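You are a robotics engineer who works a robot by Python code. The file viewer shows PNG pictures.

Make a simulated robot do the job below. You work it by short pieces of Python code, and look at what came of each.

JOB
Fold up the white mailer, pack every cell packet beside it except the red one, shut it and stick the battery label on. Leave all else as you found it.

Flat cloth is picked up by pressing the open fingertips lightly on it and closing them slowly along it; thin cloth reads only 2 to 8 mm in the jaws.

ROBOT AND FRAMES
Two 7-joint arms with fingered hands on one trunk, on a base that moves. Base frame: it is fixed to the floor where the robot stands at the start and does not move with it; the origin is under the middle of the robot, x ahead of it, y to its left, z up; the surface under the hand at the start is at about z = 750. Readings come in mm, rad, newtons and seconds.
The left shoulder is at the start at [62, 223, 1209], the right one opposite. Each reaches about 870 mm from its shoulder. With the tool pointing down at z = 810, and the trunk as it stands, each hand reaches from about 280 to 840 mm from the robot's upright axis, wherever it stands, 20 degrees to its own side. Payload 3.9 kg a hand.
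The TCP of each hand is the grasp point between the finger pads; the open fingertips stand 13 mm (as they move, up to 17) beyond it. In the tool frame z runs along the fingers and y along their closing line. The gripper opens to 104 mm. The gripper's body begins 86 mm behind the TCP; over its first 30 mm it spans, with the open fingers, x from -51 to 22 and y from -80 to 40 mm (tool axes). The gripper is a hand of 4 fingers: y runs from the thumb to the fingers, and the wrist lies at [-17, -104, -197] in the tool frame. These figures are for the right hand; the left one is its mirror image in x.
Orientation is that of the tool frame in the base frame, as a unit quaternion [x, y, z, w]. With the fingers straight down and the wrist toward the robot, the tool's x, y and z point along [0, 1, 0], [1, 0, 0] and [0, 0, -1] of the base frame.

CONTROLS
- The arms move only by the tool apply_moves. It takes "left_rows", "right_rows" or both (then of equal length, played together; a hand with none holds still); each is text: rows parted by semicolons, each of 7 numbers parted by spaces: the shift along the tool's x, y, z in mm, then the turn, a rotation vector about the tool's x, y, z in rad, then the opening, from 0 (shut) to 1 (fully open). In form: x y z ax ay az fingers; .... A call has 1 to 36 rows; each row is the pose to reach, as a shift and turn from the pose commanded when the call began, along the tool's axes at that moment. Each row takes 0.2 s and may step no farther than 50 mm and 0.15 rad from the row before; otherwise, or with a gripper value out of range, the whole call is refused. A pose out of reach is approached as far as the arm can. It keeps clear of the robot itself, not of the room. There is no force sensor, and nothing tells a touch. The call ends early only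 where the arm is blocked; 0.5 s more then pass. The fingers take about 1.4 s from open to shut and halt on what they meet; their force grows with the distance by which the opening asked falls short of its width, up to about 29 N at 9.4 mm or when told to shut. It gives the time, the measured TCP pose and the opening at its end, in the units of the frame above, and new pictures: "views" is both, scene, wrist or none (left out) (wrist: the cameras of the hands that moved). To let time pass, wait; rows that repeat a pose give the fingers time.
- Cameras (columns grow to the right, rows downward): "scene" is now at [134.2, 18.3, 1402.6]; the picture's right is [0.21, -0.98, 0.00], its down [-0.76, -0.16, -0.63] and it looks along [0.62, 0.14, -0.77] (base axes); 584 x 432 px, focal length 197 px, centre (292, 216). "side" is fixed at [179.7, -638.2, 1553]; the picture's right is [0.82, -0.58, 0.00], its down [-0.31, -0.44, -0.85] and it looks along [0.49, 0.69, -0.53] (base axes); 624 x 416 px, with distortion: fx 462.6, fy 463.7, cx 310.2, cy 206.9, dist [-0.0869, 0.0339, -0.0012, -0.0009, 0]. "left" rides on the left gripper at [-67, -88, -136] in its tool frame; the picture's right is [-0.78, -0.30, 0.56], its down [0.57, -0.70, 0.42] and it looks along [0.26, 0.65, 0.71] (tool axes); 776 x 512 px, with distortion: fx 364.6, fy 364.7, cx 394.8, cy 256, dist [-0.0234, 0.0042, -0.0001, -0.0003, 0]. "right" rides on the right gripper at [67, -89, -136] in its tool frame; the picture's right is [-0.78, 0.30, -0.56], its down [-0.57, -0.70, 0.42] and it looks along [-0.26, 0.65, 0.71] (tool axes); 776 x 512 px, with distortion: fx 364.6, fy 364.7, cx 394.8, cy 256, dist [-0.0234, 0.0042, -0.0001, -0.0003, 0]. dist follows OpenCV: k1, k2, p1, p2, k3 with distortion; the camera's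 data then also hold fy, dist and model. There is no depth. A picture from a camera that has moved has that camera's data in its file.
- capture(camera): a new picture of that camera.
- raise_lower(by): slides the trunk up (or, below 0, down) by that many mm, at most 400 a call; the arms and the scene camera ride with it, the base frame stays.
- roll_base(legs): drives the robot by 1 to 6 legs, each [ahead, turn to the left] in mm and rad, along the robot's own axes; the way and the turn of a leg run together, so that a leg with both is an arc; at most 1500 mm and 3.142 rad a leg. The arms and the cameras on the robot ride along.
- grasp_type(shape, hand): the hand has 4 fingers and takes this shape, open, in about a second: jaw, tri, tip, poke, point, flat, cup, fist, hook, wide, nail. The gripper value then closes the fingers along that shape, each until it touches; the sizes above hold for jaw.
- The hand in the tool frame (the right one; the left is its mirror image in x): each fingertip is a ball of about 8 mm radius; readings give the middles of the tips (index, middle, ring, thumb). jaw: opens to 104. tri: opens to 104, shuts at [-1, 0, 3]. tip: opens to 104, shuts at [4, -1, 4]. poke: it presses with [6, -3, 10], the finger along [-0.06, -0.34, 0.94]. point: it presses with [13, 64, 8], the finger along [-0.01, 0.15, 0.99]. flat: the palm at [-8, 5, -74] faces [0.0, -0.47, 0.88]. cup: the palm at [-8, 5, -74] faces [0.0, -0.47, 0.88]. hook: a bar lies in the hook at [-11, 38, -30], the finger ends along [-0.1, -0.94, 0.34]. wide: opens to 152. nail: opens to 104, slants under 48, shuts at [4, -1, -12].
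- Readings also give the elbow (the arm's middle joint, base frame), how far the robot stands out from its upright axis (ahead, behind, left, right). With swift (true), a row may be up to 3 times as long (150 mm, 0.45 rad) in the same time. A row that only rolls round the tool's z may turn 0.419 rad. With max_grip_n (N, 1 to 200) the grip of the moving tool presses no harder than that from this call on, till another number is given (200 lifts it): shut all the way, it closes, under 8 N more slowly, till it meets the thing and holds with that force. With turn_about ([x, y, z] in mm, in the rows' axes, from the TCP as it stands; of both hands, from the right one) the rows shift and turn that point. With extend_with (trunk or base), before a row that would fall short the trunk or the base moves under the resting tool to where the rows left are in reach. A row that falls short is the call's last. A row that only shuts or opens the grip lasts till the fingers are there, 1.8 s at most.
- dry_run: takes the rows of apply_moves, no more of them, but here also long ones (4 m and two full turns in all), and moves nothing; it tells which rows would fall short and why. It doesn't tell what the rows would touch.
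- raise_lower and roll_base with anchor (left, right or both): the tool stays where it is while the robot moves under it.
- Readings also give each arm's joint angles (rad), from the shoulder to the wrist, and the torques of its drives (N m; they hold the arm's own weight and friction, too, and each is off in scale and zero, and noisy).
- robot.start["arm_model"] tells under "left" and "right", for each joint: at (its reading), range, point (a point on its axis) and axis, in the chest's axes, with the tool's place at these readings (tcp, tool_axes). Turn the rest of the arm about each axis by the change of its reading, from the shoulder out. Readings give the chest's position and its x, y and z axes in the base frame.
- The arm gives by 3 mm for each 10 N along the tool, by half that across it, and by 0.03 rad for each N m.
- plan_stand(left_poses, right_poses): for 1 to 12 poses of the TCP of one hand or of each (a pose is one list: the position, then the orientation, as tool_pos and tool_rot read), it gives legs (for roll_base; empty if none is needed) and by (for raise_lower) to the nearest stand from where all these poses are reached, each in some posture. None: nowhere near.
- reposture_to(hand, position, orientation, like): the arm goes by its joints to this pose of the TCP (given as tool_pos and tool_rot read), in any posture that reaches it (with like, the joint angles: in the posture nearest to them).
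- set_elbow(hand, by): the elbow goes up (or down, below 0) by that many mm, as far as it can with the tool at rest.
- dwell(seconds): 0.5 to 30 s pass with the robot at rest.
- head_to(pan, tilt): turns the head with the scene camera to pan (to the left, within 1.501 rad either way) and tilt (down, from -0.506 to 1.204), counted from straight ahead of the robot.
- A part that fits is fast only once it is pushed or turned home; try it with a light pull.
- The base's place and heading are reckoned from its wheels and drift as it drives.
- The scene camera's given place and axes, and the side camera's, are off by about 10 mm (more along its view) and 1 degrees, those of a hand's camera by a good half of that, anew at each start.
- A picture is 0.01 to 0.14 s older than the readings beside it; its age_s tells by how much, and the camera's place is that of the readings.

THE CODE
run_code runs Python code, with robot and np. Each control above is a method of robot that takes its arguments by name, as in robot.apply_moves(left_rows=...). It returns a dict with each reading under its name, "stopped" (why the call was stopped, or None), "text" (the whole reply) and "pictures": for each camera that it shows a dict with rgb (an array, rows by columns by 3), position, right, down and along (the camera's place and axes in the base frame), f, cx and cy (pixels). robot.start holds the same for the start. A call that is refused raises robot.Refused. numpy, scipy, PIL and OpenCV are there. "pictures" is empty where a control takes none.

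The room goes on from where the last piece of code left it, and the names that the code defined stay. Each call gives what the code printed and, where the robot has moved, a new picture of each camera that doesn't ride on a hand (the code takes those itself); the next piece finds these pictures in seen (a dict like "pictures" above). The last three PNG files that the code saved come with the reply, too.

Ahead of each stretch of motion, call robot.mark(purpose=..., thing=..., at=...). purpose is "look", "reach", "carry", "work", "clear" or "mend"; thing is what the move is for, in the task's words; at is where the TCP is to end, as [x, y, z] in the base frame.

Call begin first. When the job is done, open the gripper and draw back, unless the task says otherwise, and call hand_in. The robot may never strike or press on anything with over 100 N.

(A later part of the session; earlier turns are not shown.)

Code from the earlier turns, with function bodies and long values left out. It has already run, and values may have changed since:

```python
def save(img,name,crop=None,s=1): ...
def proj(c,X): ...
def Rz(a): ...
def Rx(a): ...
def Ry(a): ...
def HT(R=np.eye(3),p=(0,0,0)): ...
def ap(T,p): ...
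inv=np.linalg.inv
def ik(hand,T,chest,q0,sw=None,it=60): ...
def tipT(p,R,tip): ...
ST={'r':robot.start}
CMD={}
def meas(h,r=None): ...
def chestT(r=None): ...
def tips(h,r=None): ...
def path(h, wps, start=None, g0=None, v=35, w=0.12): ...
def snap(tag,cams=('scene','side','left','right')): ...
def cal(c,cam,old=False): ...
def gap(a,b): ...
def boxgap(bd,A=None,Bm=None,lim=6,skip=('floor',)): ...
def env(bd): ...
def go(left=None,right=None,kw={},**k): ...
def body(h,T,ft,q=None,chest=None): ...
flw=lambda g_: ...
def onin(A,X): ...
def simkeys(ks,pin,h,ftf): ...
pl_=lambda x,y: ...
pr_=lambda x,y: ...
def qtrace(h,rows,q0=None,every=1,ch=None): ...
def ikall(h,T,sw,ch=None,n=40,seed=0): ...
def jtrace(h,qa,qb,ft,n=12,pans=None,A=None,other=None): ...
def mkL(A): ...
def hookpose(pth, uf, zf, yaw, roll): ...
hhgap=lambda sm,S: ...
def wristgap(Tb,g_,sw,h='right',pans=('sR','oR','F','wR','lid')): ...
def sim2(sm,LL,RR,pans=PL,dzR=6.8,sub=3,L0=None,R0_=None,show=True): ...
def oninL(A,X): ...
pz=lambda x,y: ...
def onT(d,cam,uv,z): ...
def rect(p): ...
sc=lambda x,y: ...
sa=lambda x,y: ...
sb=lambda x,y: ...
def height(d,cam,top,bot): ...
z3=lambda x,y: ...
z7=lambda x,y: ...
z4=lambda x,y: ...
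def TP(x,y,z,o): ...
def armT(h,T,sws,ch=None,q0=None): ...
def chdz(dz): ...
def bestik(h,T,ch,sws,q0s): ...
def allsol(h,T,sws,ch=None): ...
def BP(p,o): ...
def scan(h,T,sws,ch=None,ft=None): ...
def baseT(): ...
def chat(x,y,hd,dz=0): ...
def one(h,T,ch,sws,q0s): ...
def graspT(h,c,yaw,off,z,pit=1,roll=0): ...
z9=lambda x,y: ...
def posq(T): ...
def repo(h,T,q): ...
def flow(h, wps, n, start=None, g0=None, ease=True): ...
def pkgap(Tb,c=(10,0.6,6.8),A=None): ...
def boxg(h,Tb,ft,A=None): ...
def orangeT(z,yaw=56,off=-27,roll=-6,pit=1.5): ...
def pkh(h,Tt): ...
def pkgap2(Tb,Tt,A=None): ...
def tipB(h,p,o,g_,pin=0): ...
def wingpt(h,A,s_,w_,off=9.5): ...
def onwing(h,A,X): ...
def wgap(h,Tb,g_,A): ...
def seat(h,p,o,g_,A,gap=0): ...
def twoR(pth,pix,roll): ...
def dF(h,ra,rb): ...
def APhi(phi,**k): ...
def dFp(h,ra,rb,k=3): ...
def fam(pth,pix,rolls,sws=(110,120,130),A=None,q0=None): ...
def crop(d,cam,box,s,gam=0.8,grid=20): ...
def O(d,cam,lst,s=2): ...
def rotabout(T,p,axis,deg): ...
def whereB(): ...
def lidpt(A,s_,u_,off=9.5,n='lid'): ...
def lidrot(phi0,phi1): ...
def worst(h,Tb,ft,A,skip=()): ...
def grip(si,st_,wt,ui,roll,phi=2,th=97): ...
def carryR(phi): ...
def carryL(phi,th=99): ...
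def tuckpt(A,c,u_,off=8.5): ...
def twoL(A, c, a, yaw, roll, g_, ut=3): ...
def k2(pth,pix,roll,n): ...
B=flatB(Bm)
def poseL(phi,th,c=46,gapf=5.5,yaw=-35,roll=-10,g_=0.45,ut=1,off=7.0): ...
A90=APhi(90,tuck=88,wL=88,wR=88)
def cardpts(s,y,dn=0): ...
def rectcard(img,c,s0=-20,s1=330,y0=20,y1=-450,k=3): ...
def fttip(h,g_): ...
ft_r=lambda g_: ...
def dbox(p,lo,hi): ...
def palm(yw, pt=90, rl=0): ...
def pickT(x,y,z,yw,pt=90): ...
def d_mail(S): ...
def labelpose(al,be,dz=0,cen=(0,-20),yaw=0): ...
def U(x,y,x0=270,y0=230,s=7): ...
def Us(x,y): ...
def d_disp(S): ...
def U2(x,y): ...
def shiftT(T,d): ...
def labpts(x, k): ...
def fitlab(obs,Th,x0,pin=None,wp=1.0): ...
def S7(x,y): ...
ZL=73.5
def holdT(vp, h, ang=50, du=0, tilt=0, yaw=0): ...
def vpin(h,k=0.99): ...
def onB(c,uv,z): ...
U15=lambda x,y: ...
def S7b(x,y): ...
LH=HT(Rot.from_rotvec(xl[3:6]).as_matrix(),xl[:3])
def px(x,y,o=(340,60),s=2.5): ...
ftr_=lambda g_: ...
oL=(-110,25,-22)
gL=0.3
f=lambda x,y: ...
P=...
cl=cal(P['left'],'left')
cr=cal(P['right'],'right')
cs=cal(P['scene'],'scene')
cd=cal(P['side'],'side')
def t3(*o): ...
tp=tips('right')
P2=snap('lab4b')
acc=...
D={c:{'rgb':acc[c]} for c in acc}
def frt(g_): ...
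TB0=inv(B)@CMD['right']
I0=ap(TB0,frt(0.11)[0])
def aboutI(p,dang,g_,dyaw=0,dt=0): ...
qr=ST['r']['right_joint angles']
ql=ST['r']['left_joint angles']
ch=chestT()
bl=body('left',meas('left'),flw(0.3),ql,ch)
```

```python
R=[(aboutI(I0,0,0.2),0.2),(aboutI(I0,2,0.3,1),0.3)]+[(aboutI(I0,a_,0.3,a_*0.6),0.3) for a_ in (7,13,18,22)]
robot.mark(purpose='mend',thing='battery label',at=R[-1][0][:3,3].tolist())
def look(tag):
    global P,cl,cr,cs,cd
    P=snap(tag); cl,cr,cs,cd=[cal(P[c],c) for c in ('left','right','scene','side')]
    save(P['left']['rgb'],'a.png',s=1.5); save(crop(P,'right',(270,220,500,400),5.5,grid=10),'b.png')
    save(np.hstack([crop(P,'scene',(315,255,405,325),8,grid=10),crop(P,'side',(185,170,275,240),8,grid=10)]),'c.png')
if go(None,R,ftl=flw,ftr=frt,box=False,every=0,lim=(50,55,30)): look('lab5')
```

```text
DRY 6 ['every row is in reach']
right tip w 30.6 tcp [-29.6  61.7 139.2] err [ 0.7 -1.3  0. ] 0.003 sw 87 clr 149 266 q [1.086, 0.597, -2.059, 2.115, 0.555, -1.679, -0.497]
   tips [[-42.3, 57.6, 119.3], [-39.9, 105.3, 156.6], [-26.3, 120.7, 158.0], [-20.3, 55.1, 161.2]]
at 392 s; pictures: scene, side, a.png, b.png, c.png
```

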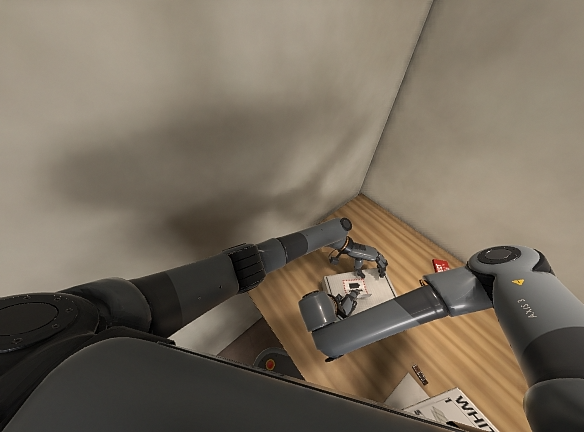

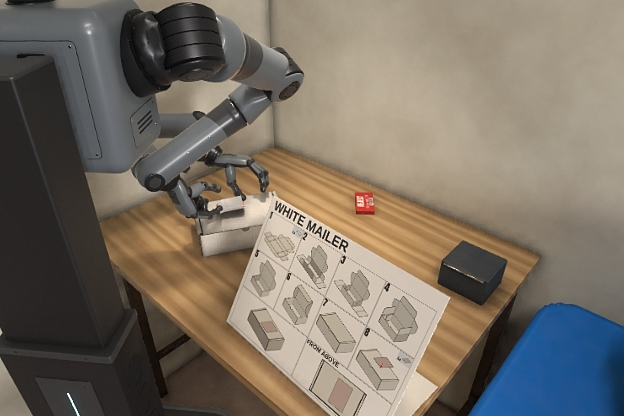

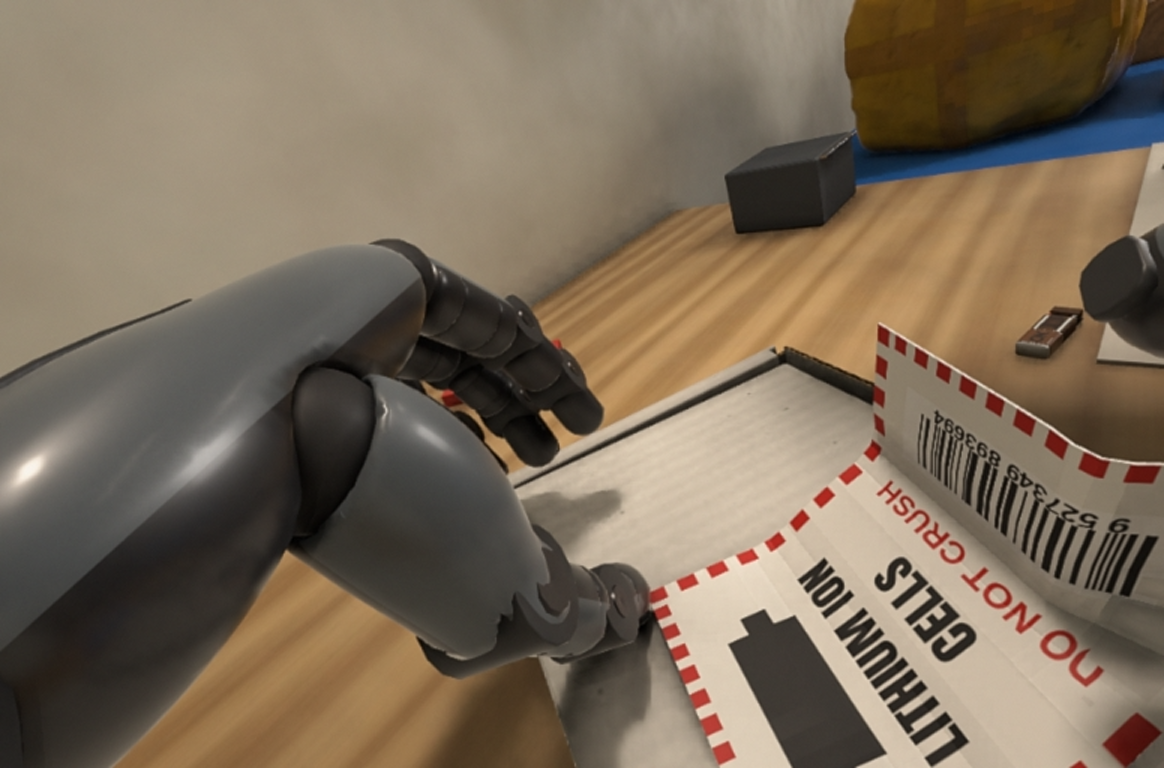

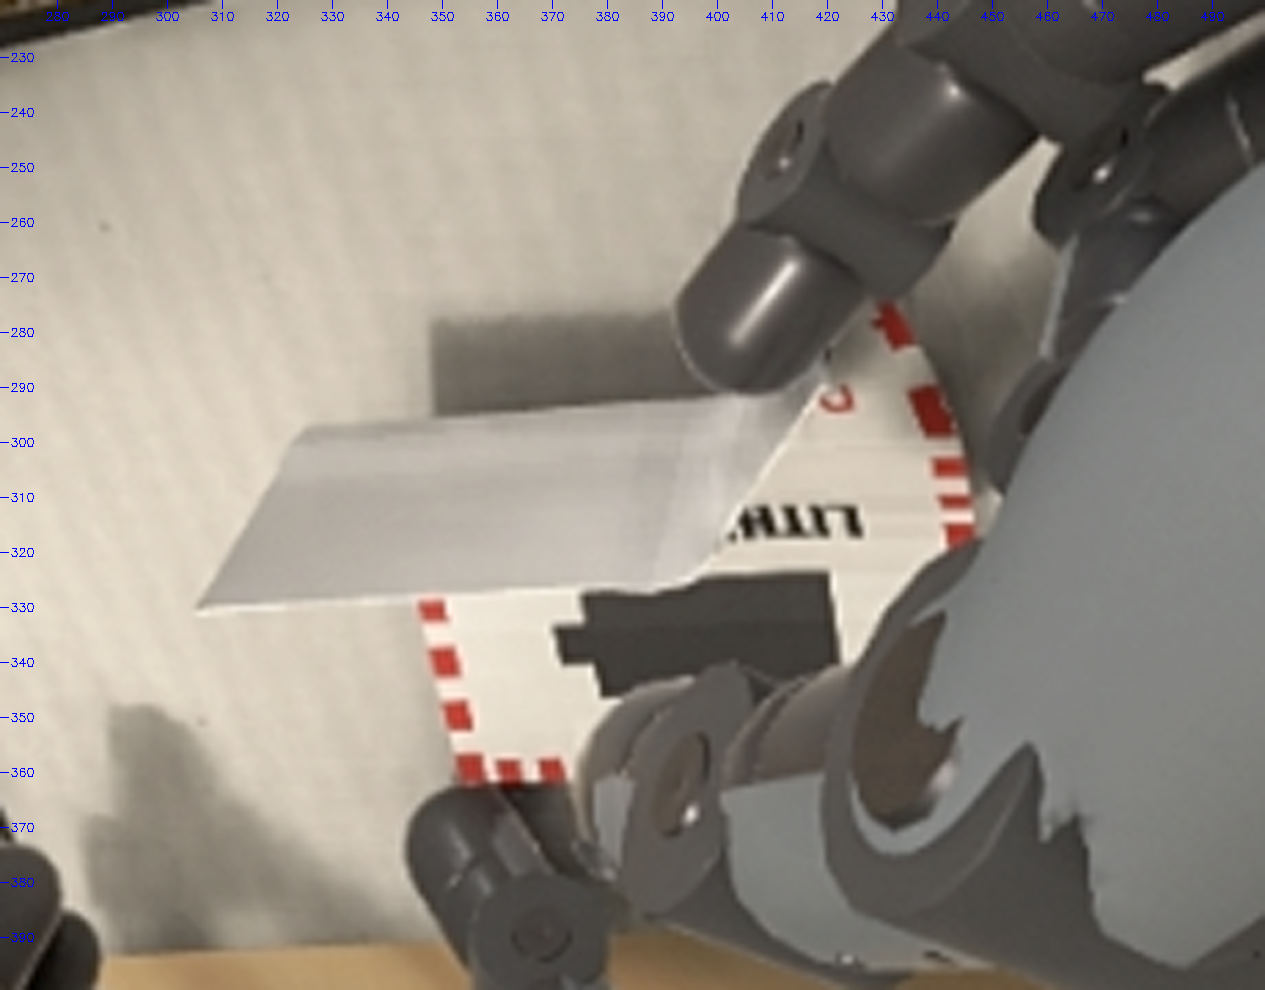

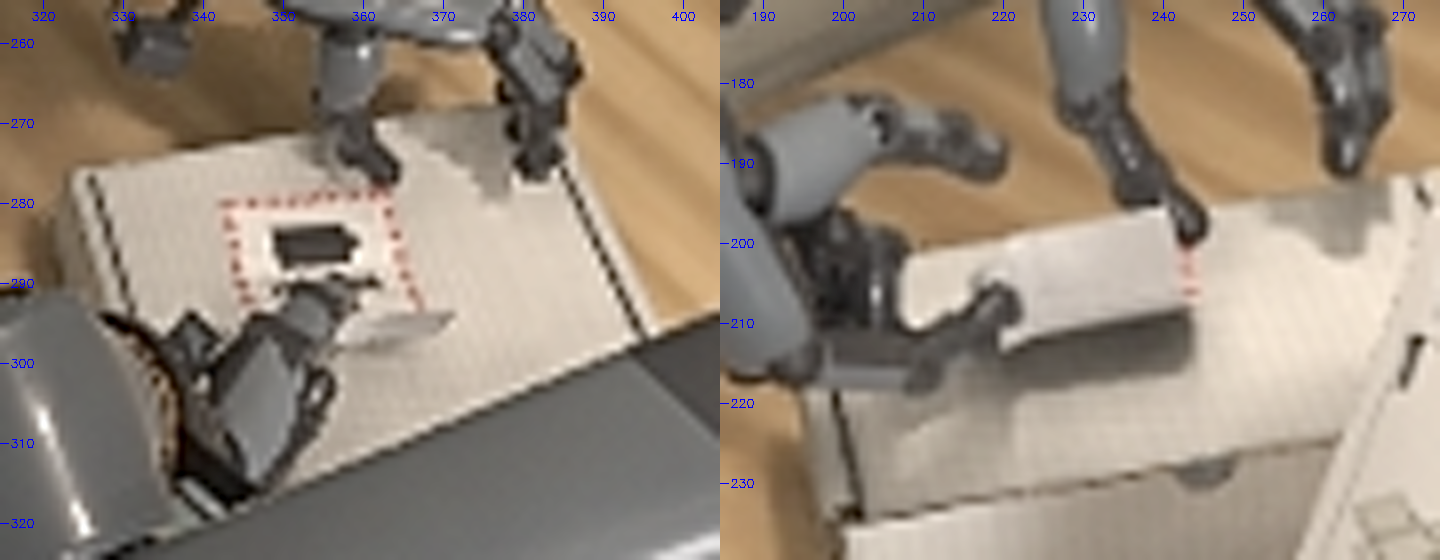

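```python
save(crop(P,'right',(370,245,470,345),11,gam=1.2,grid=10),'a.png'); save(crop(P,'left',(560,190,776,512),3.5,gam=0.8,grid=20),'b.png'); save(crop(P,'side',(200,185,255,225),20,grid=5),'c.png')
print('front right',t3((cl,(585.5,215)),(cr,(305.5,330.8))))
print('top kink',t3((cl,(735,304.5)),(cr,(396,325))))
print('row23 right',t3((cl,(587,298)),(cr,(324,297))))
print('far right',t3((cl,(433,395)),(cr,(353.5,362.5))))
print('far edge',onB(cl,[(433,395),(481,511)],74),onB(cr,[(353.5,362.5),(372,362.5)],74))
print('corner ray',[onB(cr,[(421,288),(410,305)],z).tolist() for z in (115,120,125,130,135)])
print('left top',[onB(cl,[(775,308)],z).tolist() for z in (125,128,131,134)])
print(ap(inv(B),tips('right')),ST['r']['right_fingertips'])
```

```text
front right (array([-28.8,   0. , 138.5]), array([1.9, 1.9]))
top kink (array([-21.5,  49.5, 132.1]), array([2.1, 2.1]))
row23 right (array([-30. ,  -4.2, 100.9]), array([0.5, 0.5]))
far right (array([ 39.3, -17.8,  80.8]), array([1.4, 1.4]))
far edge [[ 38.2 -25.5]
 [ 46.6  24.3]] [[ 43.6 -20.7]
 [ 45.3  -5. ]]
corner ray [[[-32.5, 65.4], [-23.1, 56.2]], [[-35.0, 67.1], [-25.9, 58.1]], [[-37.5, 68.8], [-28.7, 60.1]], [[-40.0, 70.4], [-31.5, 62.0]], [[-42.6, 72.1], [-34.3, 63.9]]]
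left top [[[-34.9, 49.2]], [[-31.3, 50.6]], [[-27.6, 52.1]], [[-24.0, 53.5]]]
[[-42.3  57.6 119.3]
 [-39.9 105.3 156.6]
 [-26.3 120.7 158. ]
 [-20.3  55.1 161.2]] [[9.3, 21.7, 4.0], [-11.1, -4.7, -46.5], [-30.3, -7.4, -53.6], [-0.4, -24.6, 2.7]]
at 392 s; pictures: a.png, b.png, c.png
```

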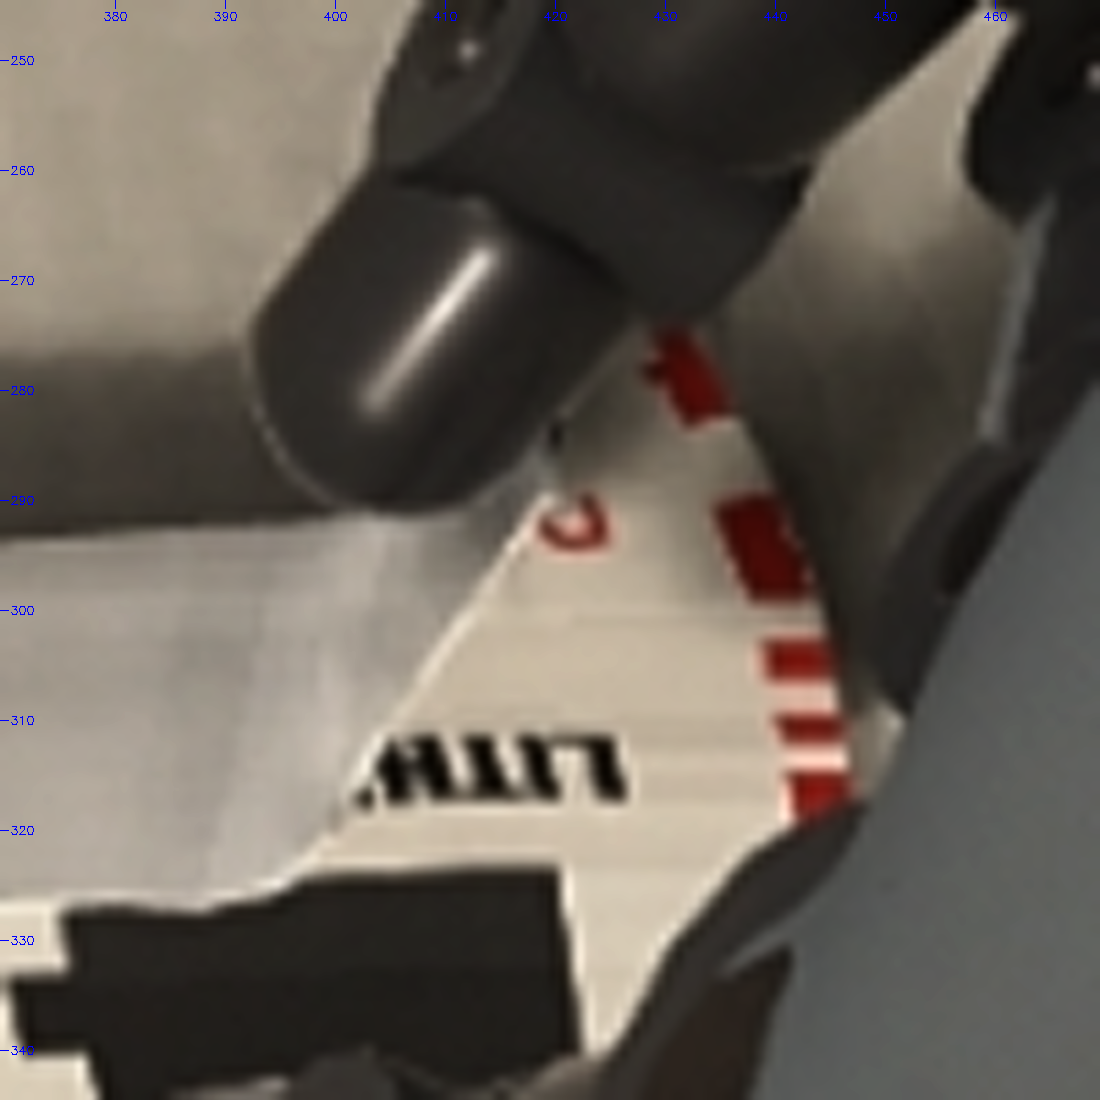

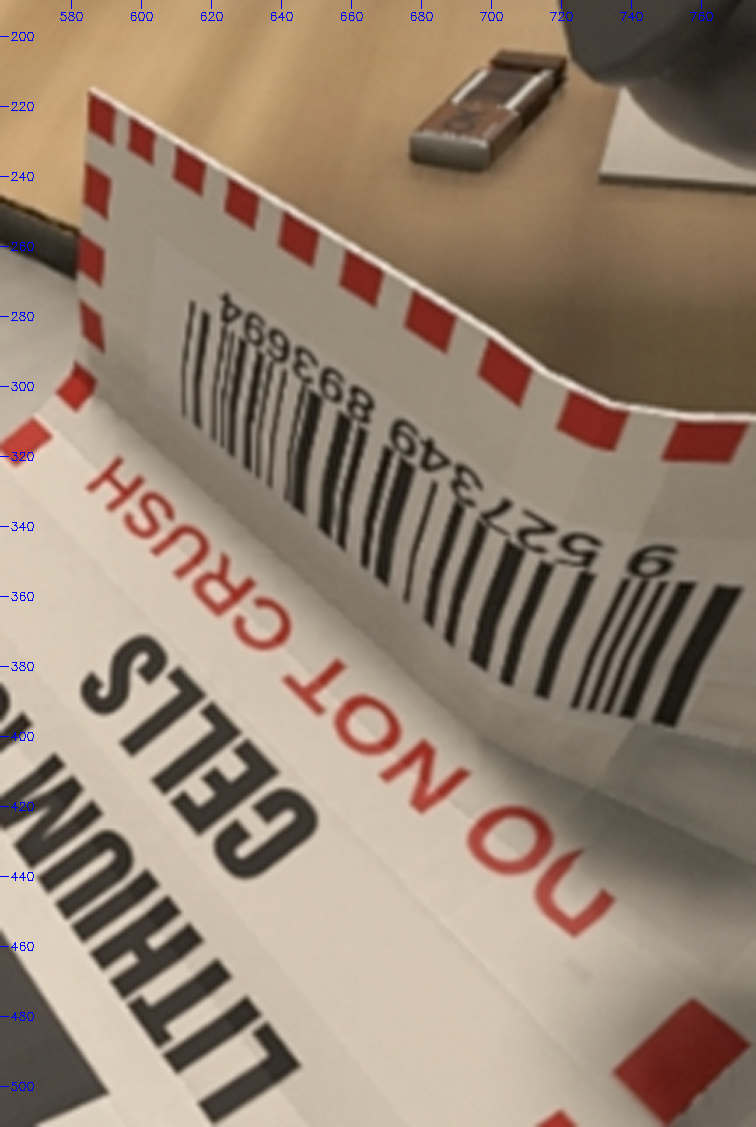

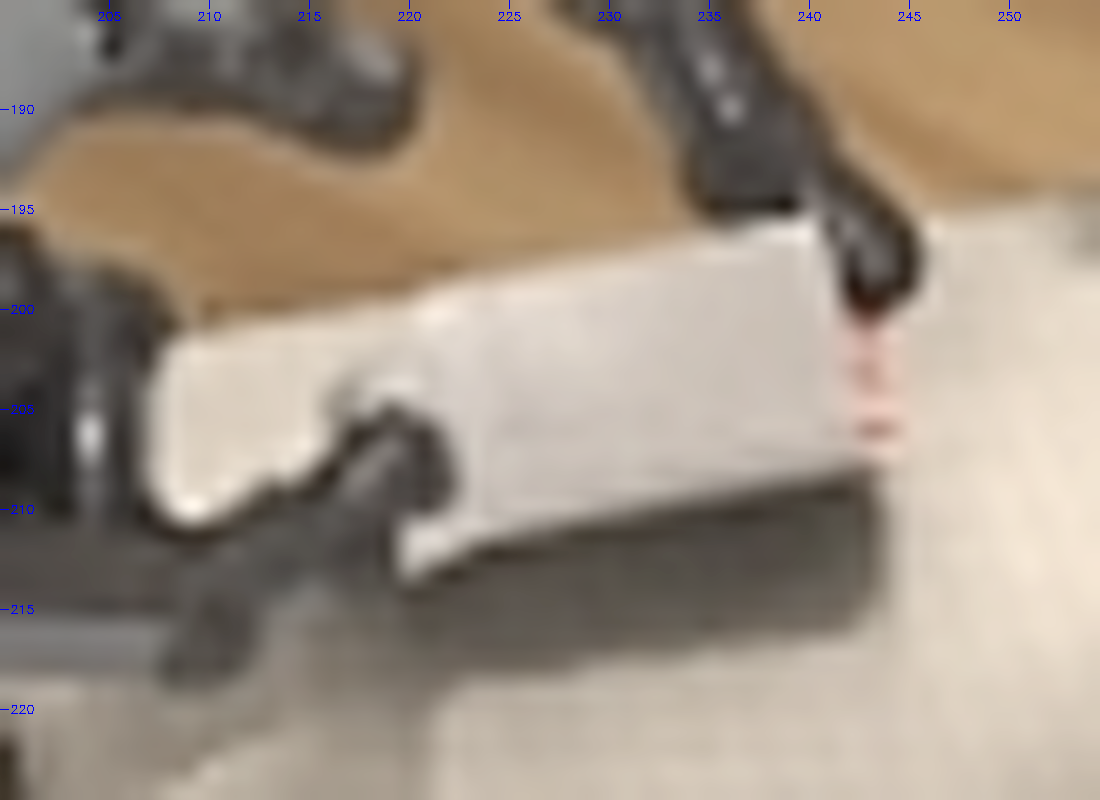

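```python
TB1=inv(B)@CMD['right']; BR=np.array([-30,-4.2,100.9]); 
def poseBR(p,dang=0,dyaw=0,droll=0):
    R_=Rz(dyaw)@Ry(dang)@Rx(droll); return B@HT(R_,np.array(p,float)-R_@BR)@TB1
qr=ST['r']['right_joint angles']; ql=ST['r']['left_joint angles']; ch=chestT()
FT=np.array(ST['r']['right_fingertips']); ftr_=lambda g_:FT
for nm,T in [('hi',poseBR((-8,-54,106),-10,2,7)),('lo',poseBR((-18.5,-55,76),-10,2,7)),('lo20',poseBR((-18.5,-55,76),-20,2,7))]:
    q,e=ik('right',T,ch,qr); br=body('right',T,FT,q,ch); X=ap(inv(B),br[0][:,:3]); zz=X[:,2]-br[0][:,3]
    print(nm,'e%.1f'%e,env(br),np.round(q,2),ap(inv(B)@T,FT)[[0,3]].round(0).tolist(),'low',(zz.min()-ZL).round(1),br[1][zz.argmin()])
    for p_,o_ in [((47,-18,100),oL),((75,0,112),(-103,12,-22)),((90,25,130),(-95,0,-22)),((40,-20,83),oL),((0,-20,83),oL),((0,-20,83),(-115,20,-22)),((0,-20,83),(-125,15,-20))]:
        TL=tipB('left',p_,o_,0.3,3); q2,e2=ik('left',TL,ch,ql); bl=body('left',TL,flw(0.3),q2,ch)
        print('    ',p_,o_,'e%.1f'%e2,gap(bl,br),env(bl))
```

```text
hi e0.0 (113, 324, 111.9) [ 1.1  0.9 -2.2  2.2  0.2 -1.4 -0.5] [[-27.0, 6.0, 129.0], [-13.0, -1.0, 174.0]] low 38.4 i1
     (47, -18, 100) (-110, 25, -22) e0.0 (66, 't0', 'tT') (308, 87, 91.5)
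     (75, 0, 112) (-103, 12, -22) e0.0 (85, 'i2', 'tT') (333, 61, 103.5)
     (90, 25, 130) (-95, 0, -22) e0.0 (87, 'iT', 'tT') (339, 35, 112.3)
     (40, -20, 83) (-110, 25, -22) e0.0 (59, 'cam', 'rT') (307, 101, 74.5)
     (0, -20, 83) (-110, 25, -22) e0.0 (23, 'cam', 'palm') (270, 96, 74.5)
     (0, -20, 83) (-115, 20, -22) e0.0 (24, 't0', 'tT') (264, 109, 74.5)
     (0, -20, 83) (-125, 15, -20) e0.2 (22, 't0', 'tT') (250, 166, 74.5)
lo e0.0 (93, 333, 81.9) [ 1.1  0.8 -2.2  2.1  0.2 -1.4 -0.4] [[-38.0, 5.0, 99.0], [-23.0, -2.0, 144.0]] low 8.4 i1
     (47, -18, 100) (-110, 25, -22) e0.0 (66, 't2', 'tT') (308, 87, 91.5)
     (75, 0, 112) (-103, 12, -22) e0.0 (83, 'iT', 'tT') (333, 61, 103.5)
     (90, 25, 130) (-95, 0, -22) e0.0 (89, 'iT', 'tT') (339, 35, 112.3)
     (40, -20, 83) (-110, 25, -22) e0.0 (65, 't1', 'tT') (307, 101, 74.5)
     (0, -20, 83) (-110, 25, -22) e0.0 (27, 't1', 'tT') (270, 96, 74.5)
     (0, -20, 83) (-115, 20, -22) e0.0 (27, 't1', 'tT') (264, 109, 74.5)
     (0, -20, 83) (-125, 15, -20) e0.2 (26, 't1', 'tT') (250, 166, 74.5)
lo20 e0.0 (63, 357, 74.7) [ 1.1  0.8 -2.3  2.1 -0.  -1.4 -0.2] [[-42.0, 5.0, 96.0], [-35.0, -3.0, 142.0]] low 1.2 i1
     (47, -18, 100) (-110, 25, -22) e0.0 (75, 'tT', 'iT') (308, 87, 91.5)
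     (75, 0, 112) (-103, 12, -22) e0.0 (92, 'iT', 'tT') (333, 61, 103.5)
     (90, 25, 130) (-95, 0, -22) e0.0 (99, 'iT', 'tT') (339, 35, 112.3)
     (40, -20, 83) (-110, 25, -22) e0.0 (70, 'tT', 'iT') (307, 101, 74.5)
     (0, -20, 83) (-110, 25, -22) e0.0 (33, 't2', 'iT') (270, 96, 74.5)
     (0, -20, 83) (-115, 20, -22) e0.0 (34, 't2', 'iT') (264, 109, 74.5)
     (0, -20, 83) (-125, 15, -20) e0.2 (34, 'tT', 'iT') (250, 166, 74.5)
at 392 s; pictures: none, as the robot has not moved
```

```python
Thi=poseBR((-10,-52,106),-10,2,7)
L=path('left',[(tipB('left',(49,-18,102),oL,gL,3),gL,9)])
R=[(CMD['right'],0.3)]*2+flow('right',[(poseBR((-24,-20,107),-3,1,3),0.3),(Thi,0.3)],10)
robot.mark(purpose='mend',thing='battery label',at=Thi[:3,3].tolist())
if go(L,R,ftl=flw,ftr=ftr_,box=False,every=4,lim=(50,55,30)): look('lab6')
```

```text
right max step 7 mm 0.026 rad
 3 hh(68, arm, arm) | l e0 sw44 j6 -0.8 j7 -1.0 env(309, 86, 93.5)  | r e0 sw88 j6 -1.6 j7 -0.5 env(144, 276, 107.5) 
 7 hh(74, t1, tT) | l e0 sw44 j6 -0.8 j7 -1.0 env(309, 86, 93.5)  | r e0 sw93 j6 -1.5 j7 -0.5 env(128, 303, 112.0) 
11 hh(69, t1, tT) | l e0 sw44 j6 -0.8 j7 -1.0 env(309, 86, 93.5)  | r e0 sw97 j6 -1.4 j7 -0.5 env(112, 324, 111.9) 
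DRY 12 ['every row is in reach']
left wide w 46.4 tcp [ 44.8 -47.2 115.5] err [-0.2 -0.9 -1.2] 0.005 sw 53 clr 375 78 q [0.799, 0.033, -0.969, 0.883, 1.857, -0.801, -1.021]
   tips [[28.2, -72.1, 127.5], [47.3, -79.9, 119.9], [66.8, -86.7, 115.7], [48.3, -18.1, 99.9]]
right tip w 31.1 tcp [-19.7   9.6 151.2] err [ 0.8 -0.1 -0.2] 0.003 sw 97 clr 112 324 q [1.129, 0.878, -2.164, 2.236, 0.241, -1.449, -0.464]
   tips [[-28.8, 7.6, 127.9], [-35.2, 50.3, 171.5], [-22.9, 65.9, 177.1], [-13.9, 0.6, 173.5]]
at 395 s; pictures: scene, side, a.png, b.png, c.png
```

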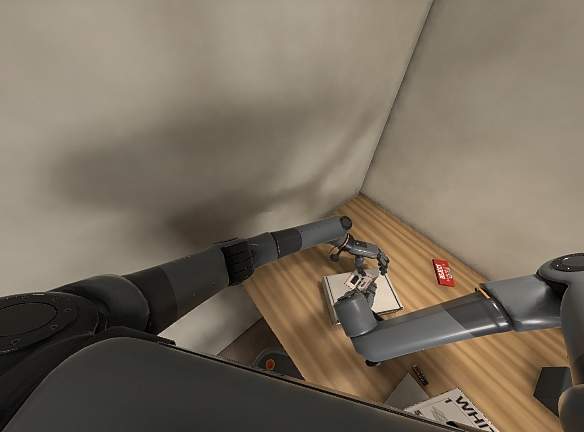

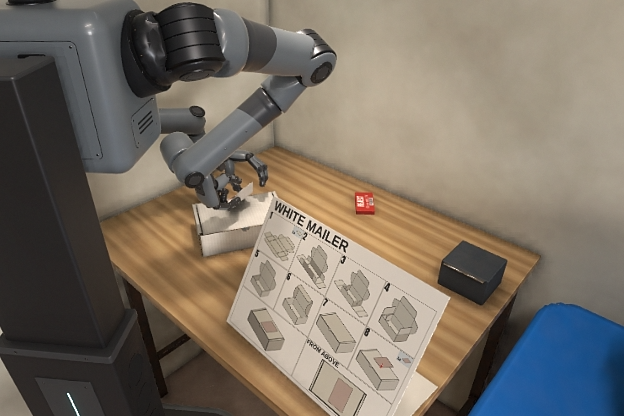

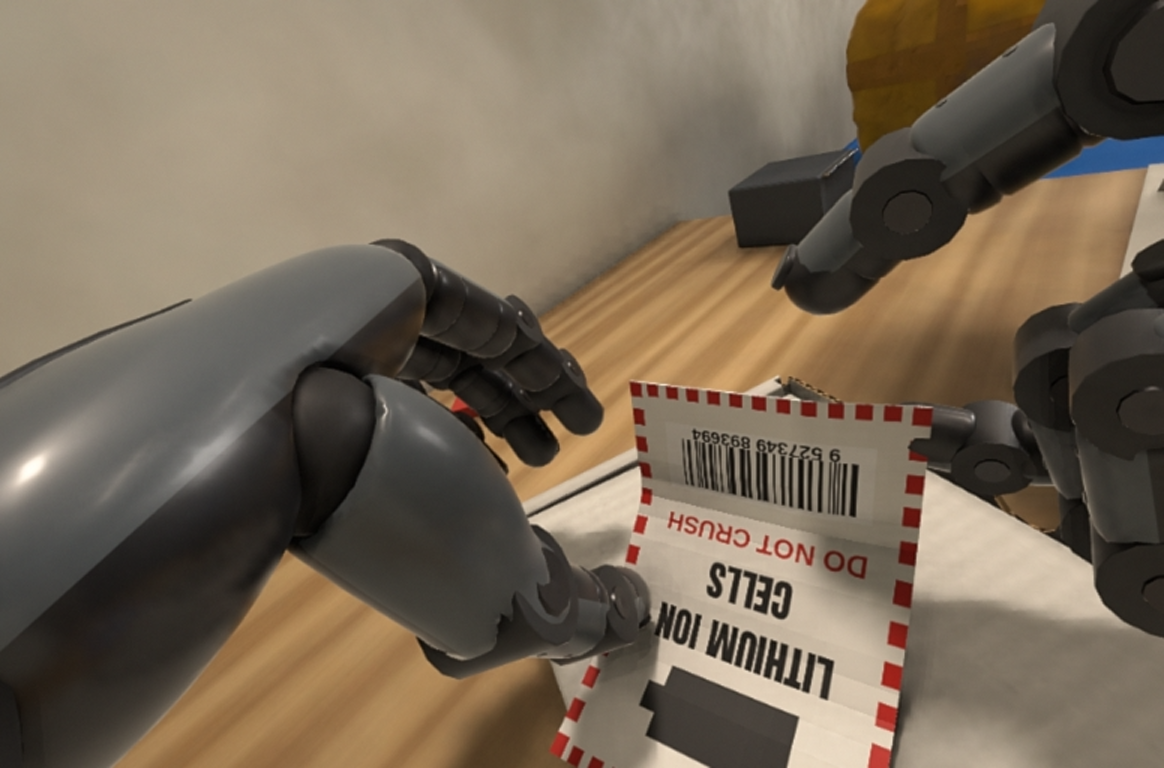

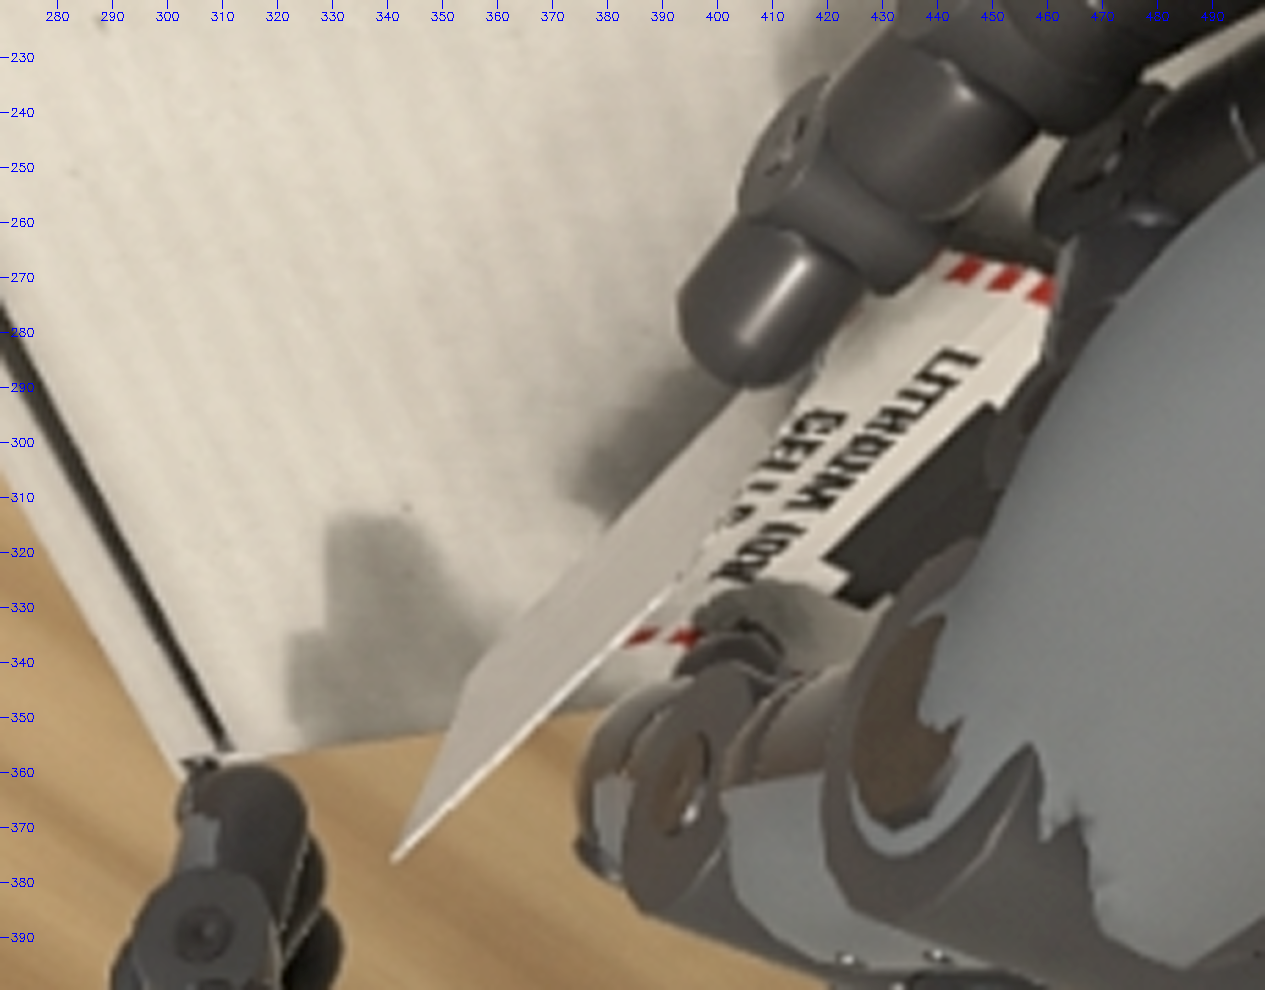

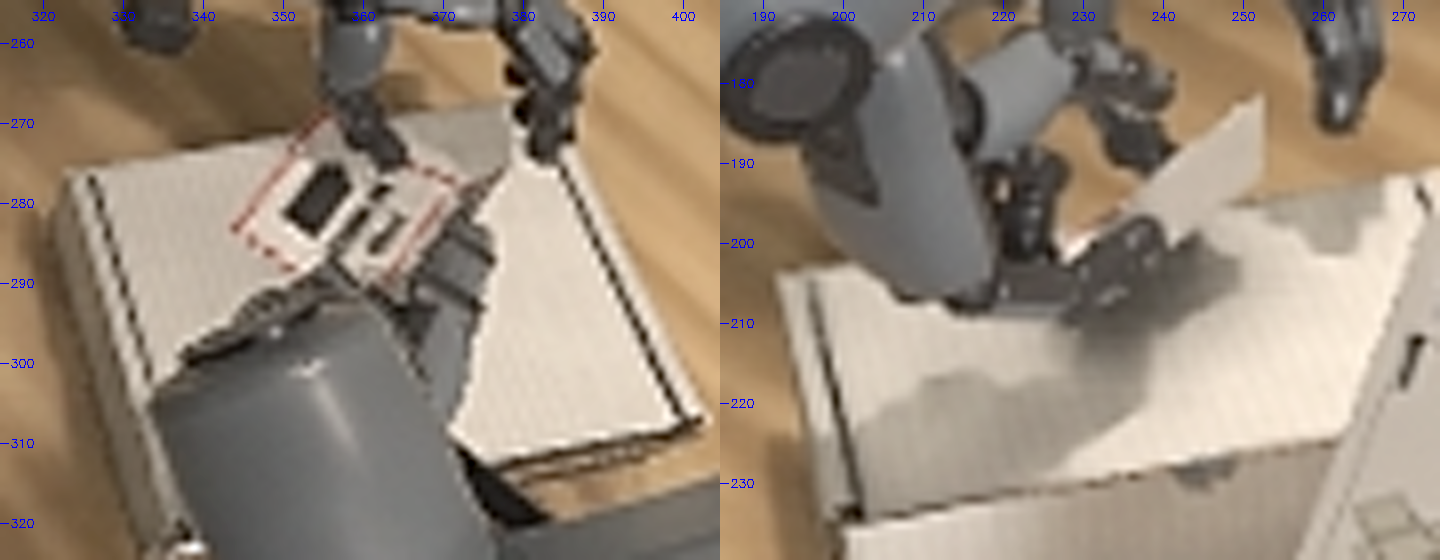

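```python
FR=t3((cl,(630/1.5,381/1.5)),(cr,(340.5,376.3))); print('front right',FR)
print('front left',t3((cl,(932/1.5,407/1.5)),(cr,(419,284))))
print('row23 right',t3((cl,(641/1.5,482/1.5)),(cr,(354,343))))
print('far right',onB(cl,[(550/1.5,752/1.5)],74),onB(cl,[(550/1.5,752/1.5)],80),onB(cl,[(550/1.5,752/1.5)],86),[onB(cs,[(355.5,268.5)],z) for z in (74,80,86)],'far left',onB(cs,[(343.3,283.3)],74))
print('tips in L',proj(cl,tips('right')[[0,3]]))
save(crop(P,'left',(540,150,776,400),5,gam=0.7,grid=20),'a.png'); save(crop(P,'right',(370,245,470,345),11,gam=0.9,grid=10),'b.png'); save(P['right']['rgb'],'c.png',s=1.5)
```

```text
front right (array([ 19. , -43.7, 146.8]), array([0.4, 0.4]))
front left (array([-29. ,  15. , 138.7]), array([1.7, 1.7]))
row23 right (array([ 25.7, -43.4, 113.2]), array([0.2, 0.2]))
far right [[83.3 -8.2]] [[82.4 -4.2]] [[81.6 -0.3]] [array([[ 83.2, -10. ]]), array([[81.1, -7.4]]), array([[78.9, -4.8]])] far left [[38.1 56.2]]
tips in L [[607.6 290.7]
 [549.2 186.6]]
at 395 s; pictures: a.png, b.png, c.png
```

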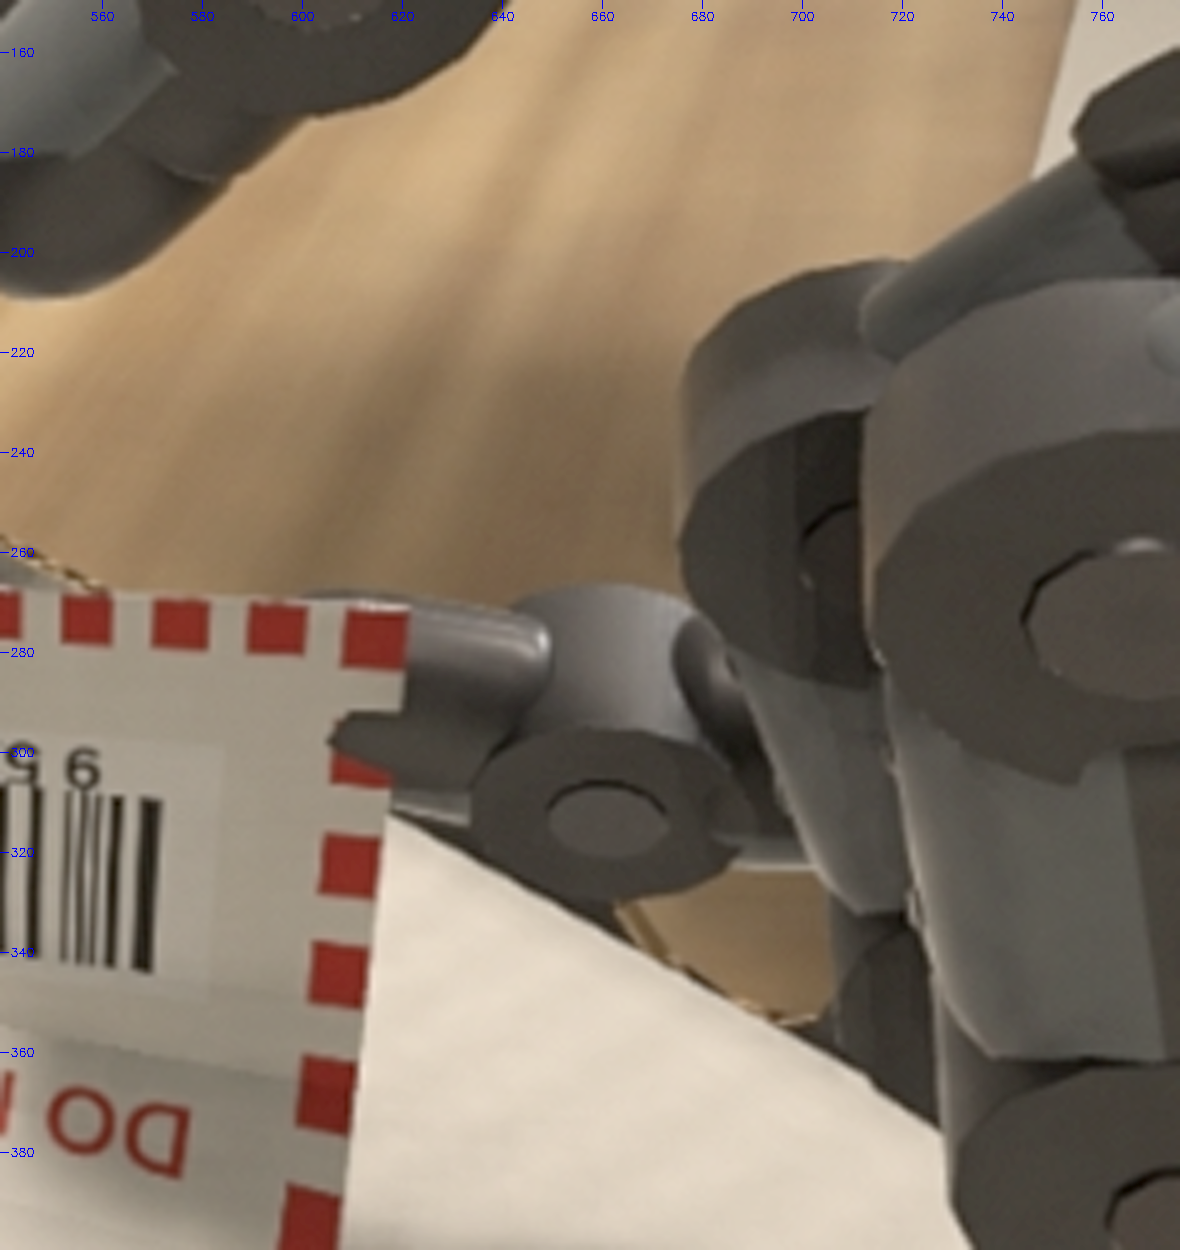

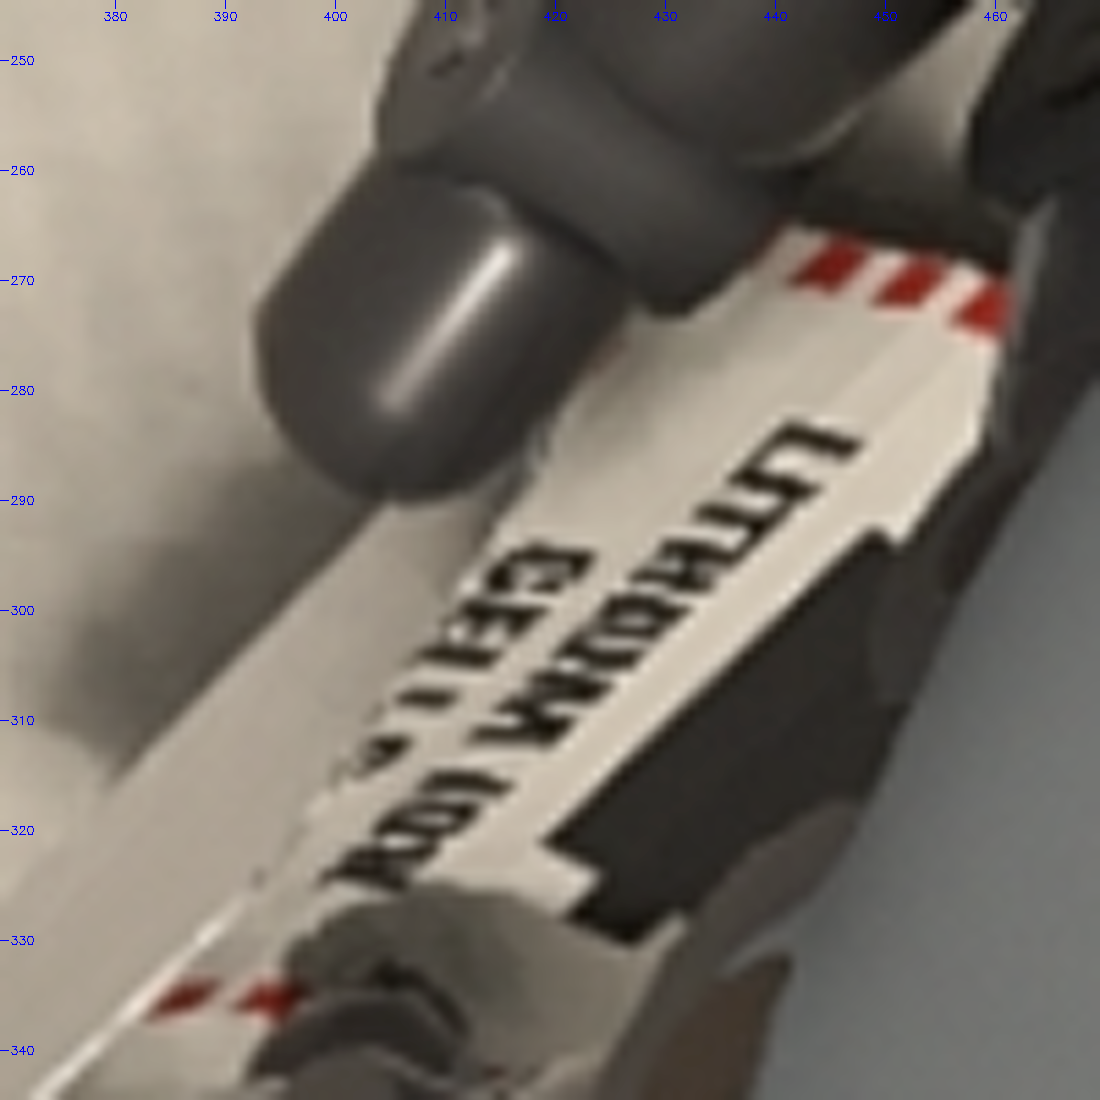

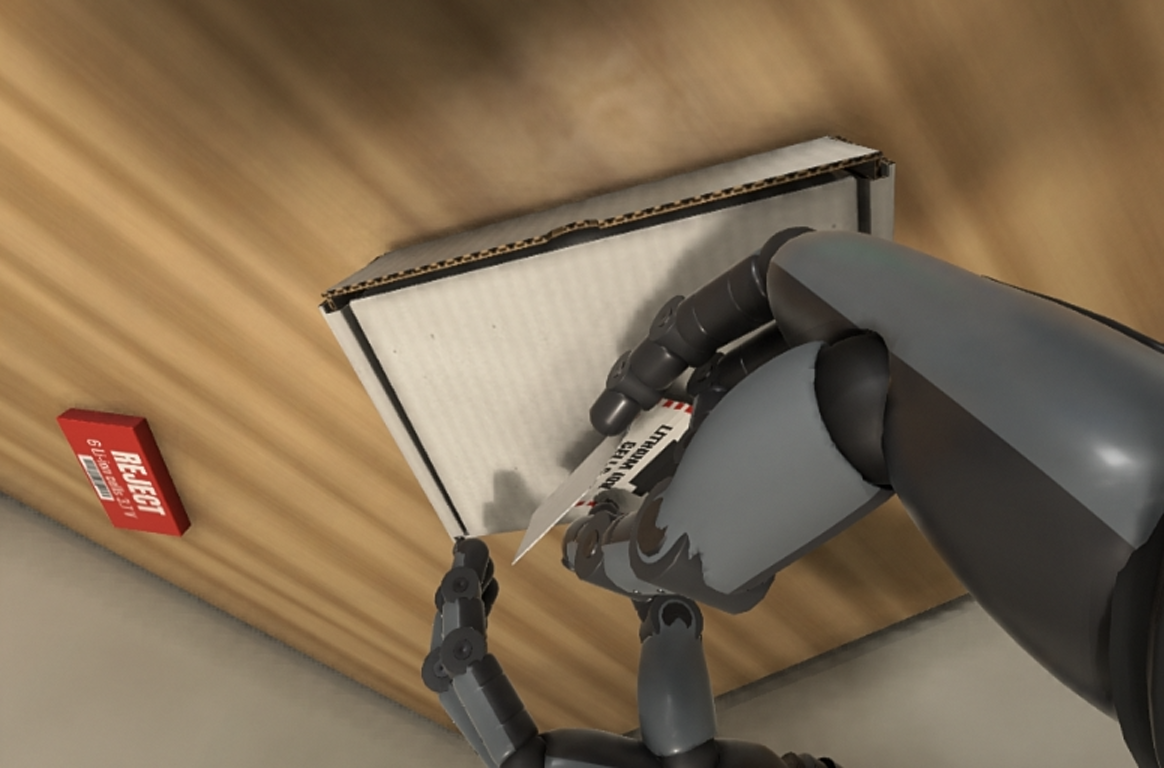

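```python
TB2=inv(B)@CMD['right']; FT=np.array(ST['r']['right_fingertips']); I2=ap(TB2,FT[0]); print(I2)
qr=ST['r']['right_joint angles']; ql=ST['r']['left_joint angles']; ch=chestT()
e_=np.array([-48,58.7,-8.1]); e_/=np.linalg.norm(e_); d_=np.array([6.7,0.3,-33.6]); d_-=e_*(d_@e_); d_/=np.linalg.norm(d_); n_=np.cross(d_,e_)
print('n',n_,'in hand',TB2[:3,:3].T@n_,'edge in hand',TB2[:3,:3].T@e_,'orig n',LH[:3,2],'orig edge',LH[:3,1], 'idx dist',(I2-np.array([-29,15,138.7]))@np.c_[d_,e_,n_])
R3=np.c_[d_,e_,n_]
def poseW(pI,ang,yaw=0,tilt=0): return B@tipT(np.array(pI,float),Rz(yaw)@Rx(tilt)@Ry(ang)@R3.T@TB2[:3,:3],FT[0])
Ls=[((0,-20,83),o_) for o_ in [oL,(-120,20,-22),(-130,15,-20),(-130,25,-10),(-140,25,-10),(-120,10,-35),(-135,10,-35)]]
BL=[]
for p_,o_ in Ls:
    for sw_ in (20,45):
        TL=tipB('left',p_,o_,0.3,3); q2,e2=ik('left',TL,ch,ql,sw_); BL.append((o_,sw_,e2,body('left',TL,flw(0.3),q2,ch),q2))
        print(o_,sw_,'e%.1f'%e2,env(BL[-1][3]),np.round(q2,1))
for ang in (80,65,50):
  for yaw in (0,15):
    T=poseW((-36,10,100),ang,yaw); q,e=ik('right',T,ch,qr); br=body('right',T,FT,q,ch); X=ap(inv(B),br[0][:,:3]); zz=X[:,2]-br[0][:,3]
    print(ang,yaw,'e%.1f'%e,env(br),np.round(q,1),'low',(zz.min()-ZL).round(1),br[1][zz.argmin()],[gap(b[3],br)[0] for b in BL])
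```

```text
[-29.5   7.6 128.2]
n [0.8 0.6 0.2] in hand [-1.  -0.1 -0.1] edge in hand [ 0.1  0.4 -0.9] orig n [-0.8 -0.6  0.1] orig edge [-0.3  0.3 -0.9] idx dist [10.1 -4.2 -6.7]
(-110, 25, -22) 20 e0.0 (270, 129, 74.5) [ 0.5 -0.1 -0.7  1.   1.4 -0.9 -0.9]
(-110, 25, -22) 45 e0.0 (270, 91, 74.5) [ 0.7  0.  -1.   1.   1.7 -0.7 -0.9]
(-120, 20, -22) 20 e0.0 (259, 145, 74.5) [ 0.7 -0.2 -0.7  0.7  1.4 -1.1 -1.1]
(-120, 20, -22) 45 e0.0 (259, 126, 74.5) [ 0.8 -0.2 -0.9  0.7  1.7 -1.  -1.1]
(-130, 15, -20) 20 e263.7 (244, 116, 74.5) [ 1.3 -0.4 -2.6  0.   2.9 -1.2 -1.4]
(-130, 15, -20) 45 e261.4 (244, 116, 74.5) [ 1.3 -0.4 -2.6  0.   2.9 -1.2 -1.4]
(-130, 25, -10) 20 e0.0 (238, 140, 74.5) [ 0.7 -0.2 -0.7  0.8  1.4 -1.1 -1.3]
(-130, 25, -10) 45 e0.0 (238, 113, 74.5) [ 0.8 -0.1 -0.9  0.8  1.7 -1.  -1.3]
(-140, 25, -10) 20 e285.6 (230, 116, 74.5) [ 1.3 -0.4 -2.6  0.   2.9 -1.3 -1.7]
(-140, 25, -10) 45 e283.4 (230, 116, 74.5) [ 1.3 -0.4 -2.6  0.   2.9 -1.3 -1.7]
(-120, 10, -35) 20 e30.8 (264, 162, 67.5) [ 0.9 -0.3 -0.6  0.4  1.4 -1.2 -1. ]
(-120, 10, -35) 45 e292.3 (264, 128, 67.5) [ 1.5 -0.4 -2.6  0.1  2.9 -1.2 -1.2]
(-135, 10, -35) 20 e62.7 (249, 178, 67.5) [ 1.  -0.4 -0.8  0.3  1.6 -1.3 -1.1]
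(-135, 10, -35) 45 e48.8 (249, 167, 67.5) [ 1.  -0.3 -0.8  0.4  1.5 -1.2 -1.1]
80 0 e0.0 (143, 253, 87.9) [ 1.   0.8 -1.8  2.   0.7 -1.5 -0.2] low 14.4 i1 [-26, -26, -24, -14, 2, 2, -24, -11, 8, 8, -23, 28, -31, -23]
80 15 e0.0 (130, 279, 87.9) [ 1.   0.8 -2.   2.1  0.5 -1.5 -0.3] low 14.4 i1 [-10, -10, 4, 11, 25, 25, 6, 9, 28, 28, 5, 33, -6, 3]
65 0 e0.0 (105, 298, 88.5) [ 0.9  0.9 -1.9  2.1  0.3 -1.5  0. ] low 15.0 i1 [-6, -6, 13, 13, 27, 27, 11, 11, 27, 27, 22, 33, 10, 20]
65 15 e0.0 (89, 324, 88.5) [ 1.   0.9 -2.   2.2  0.2 -1.4 -0.1] low 15.0 i1 [13, 13, 33, 33, 33, 33, 31, 31, 26, 26, 33, 33, 33, 33]
50 0 e0.0 (63, 321, 89.3) [ 0.9  0.9 -2.   2.1 -0.  -1.5  0.3] low 15.8 i1 [12, 12, 32, 32, 33, 33, 26, 26, 30, 30, 33, 33, 33, 33]
50 15 e0.0 (43, 338, 89.3) [ 0.9  1.  -2.1  2.2 -0.2 -1.3  0.1] low 15.8 i1 [30, 30, 33, 33, 33, 33, 32, 32, 26, 26, 33, 33, 33, 33]
at 395 s; pictures: none, as the robot has not moved
```

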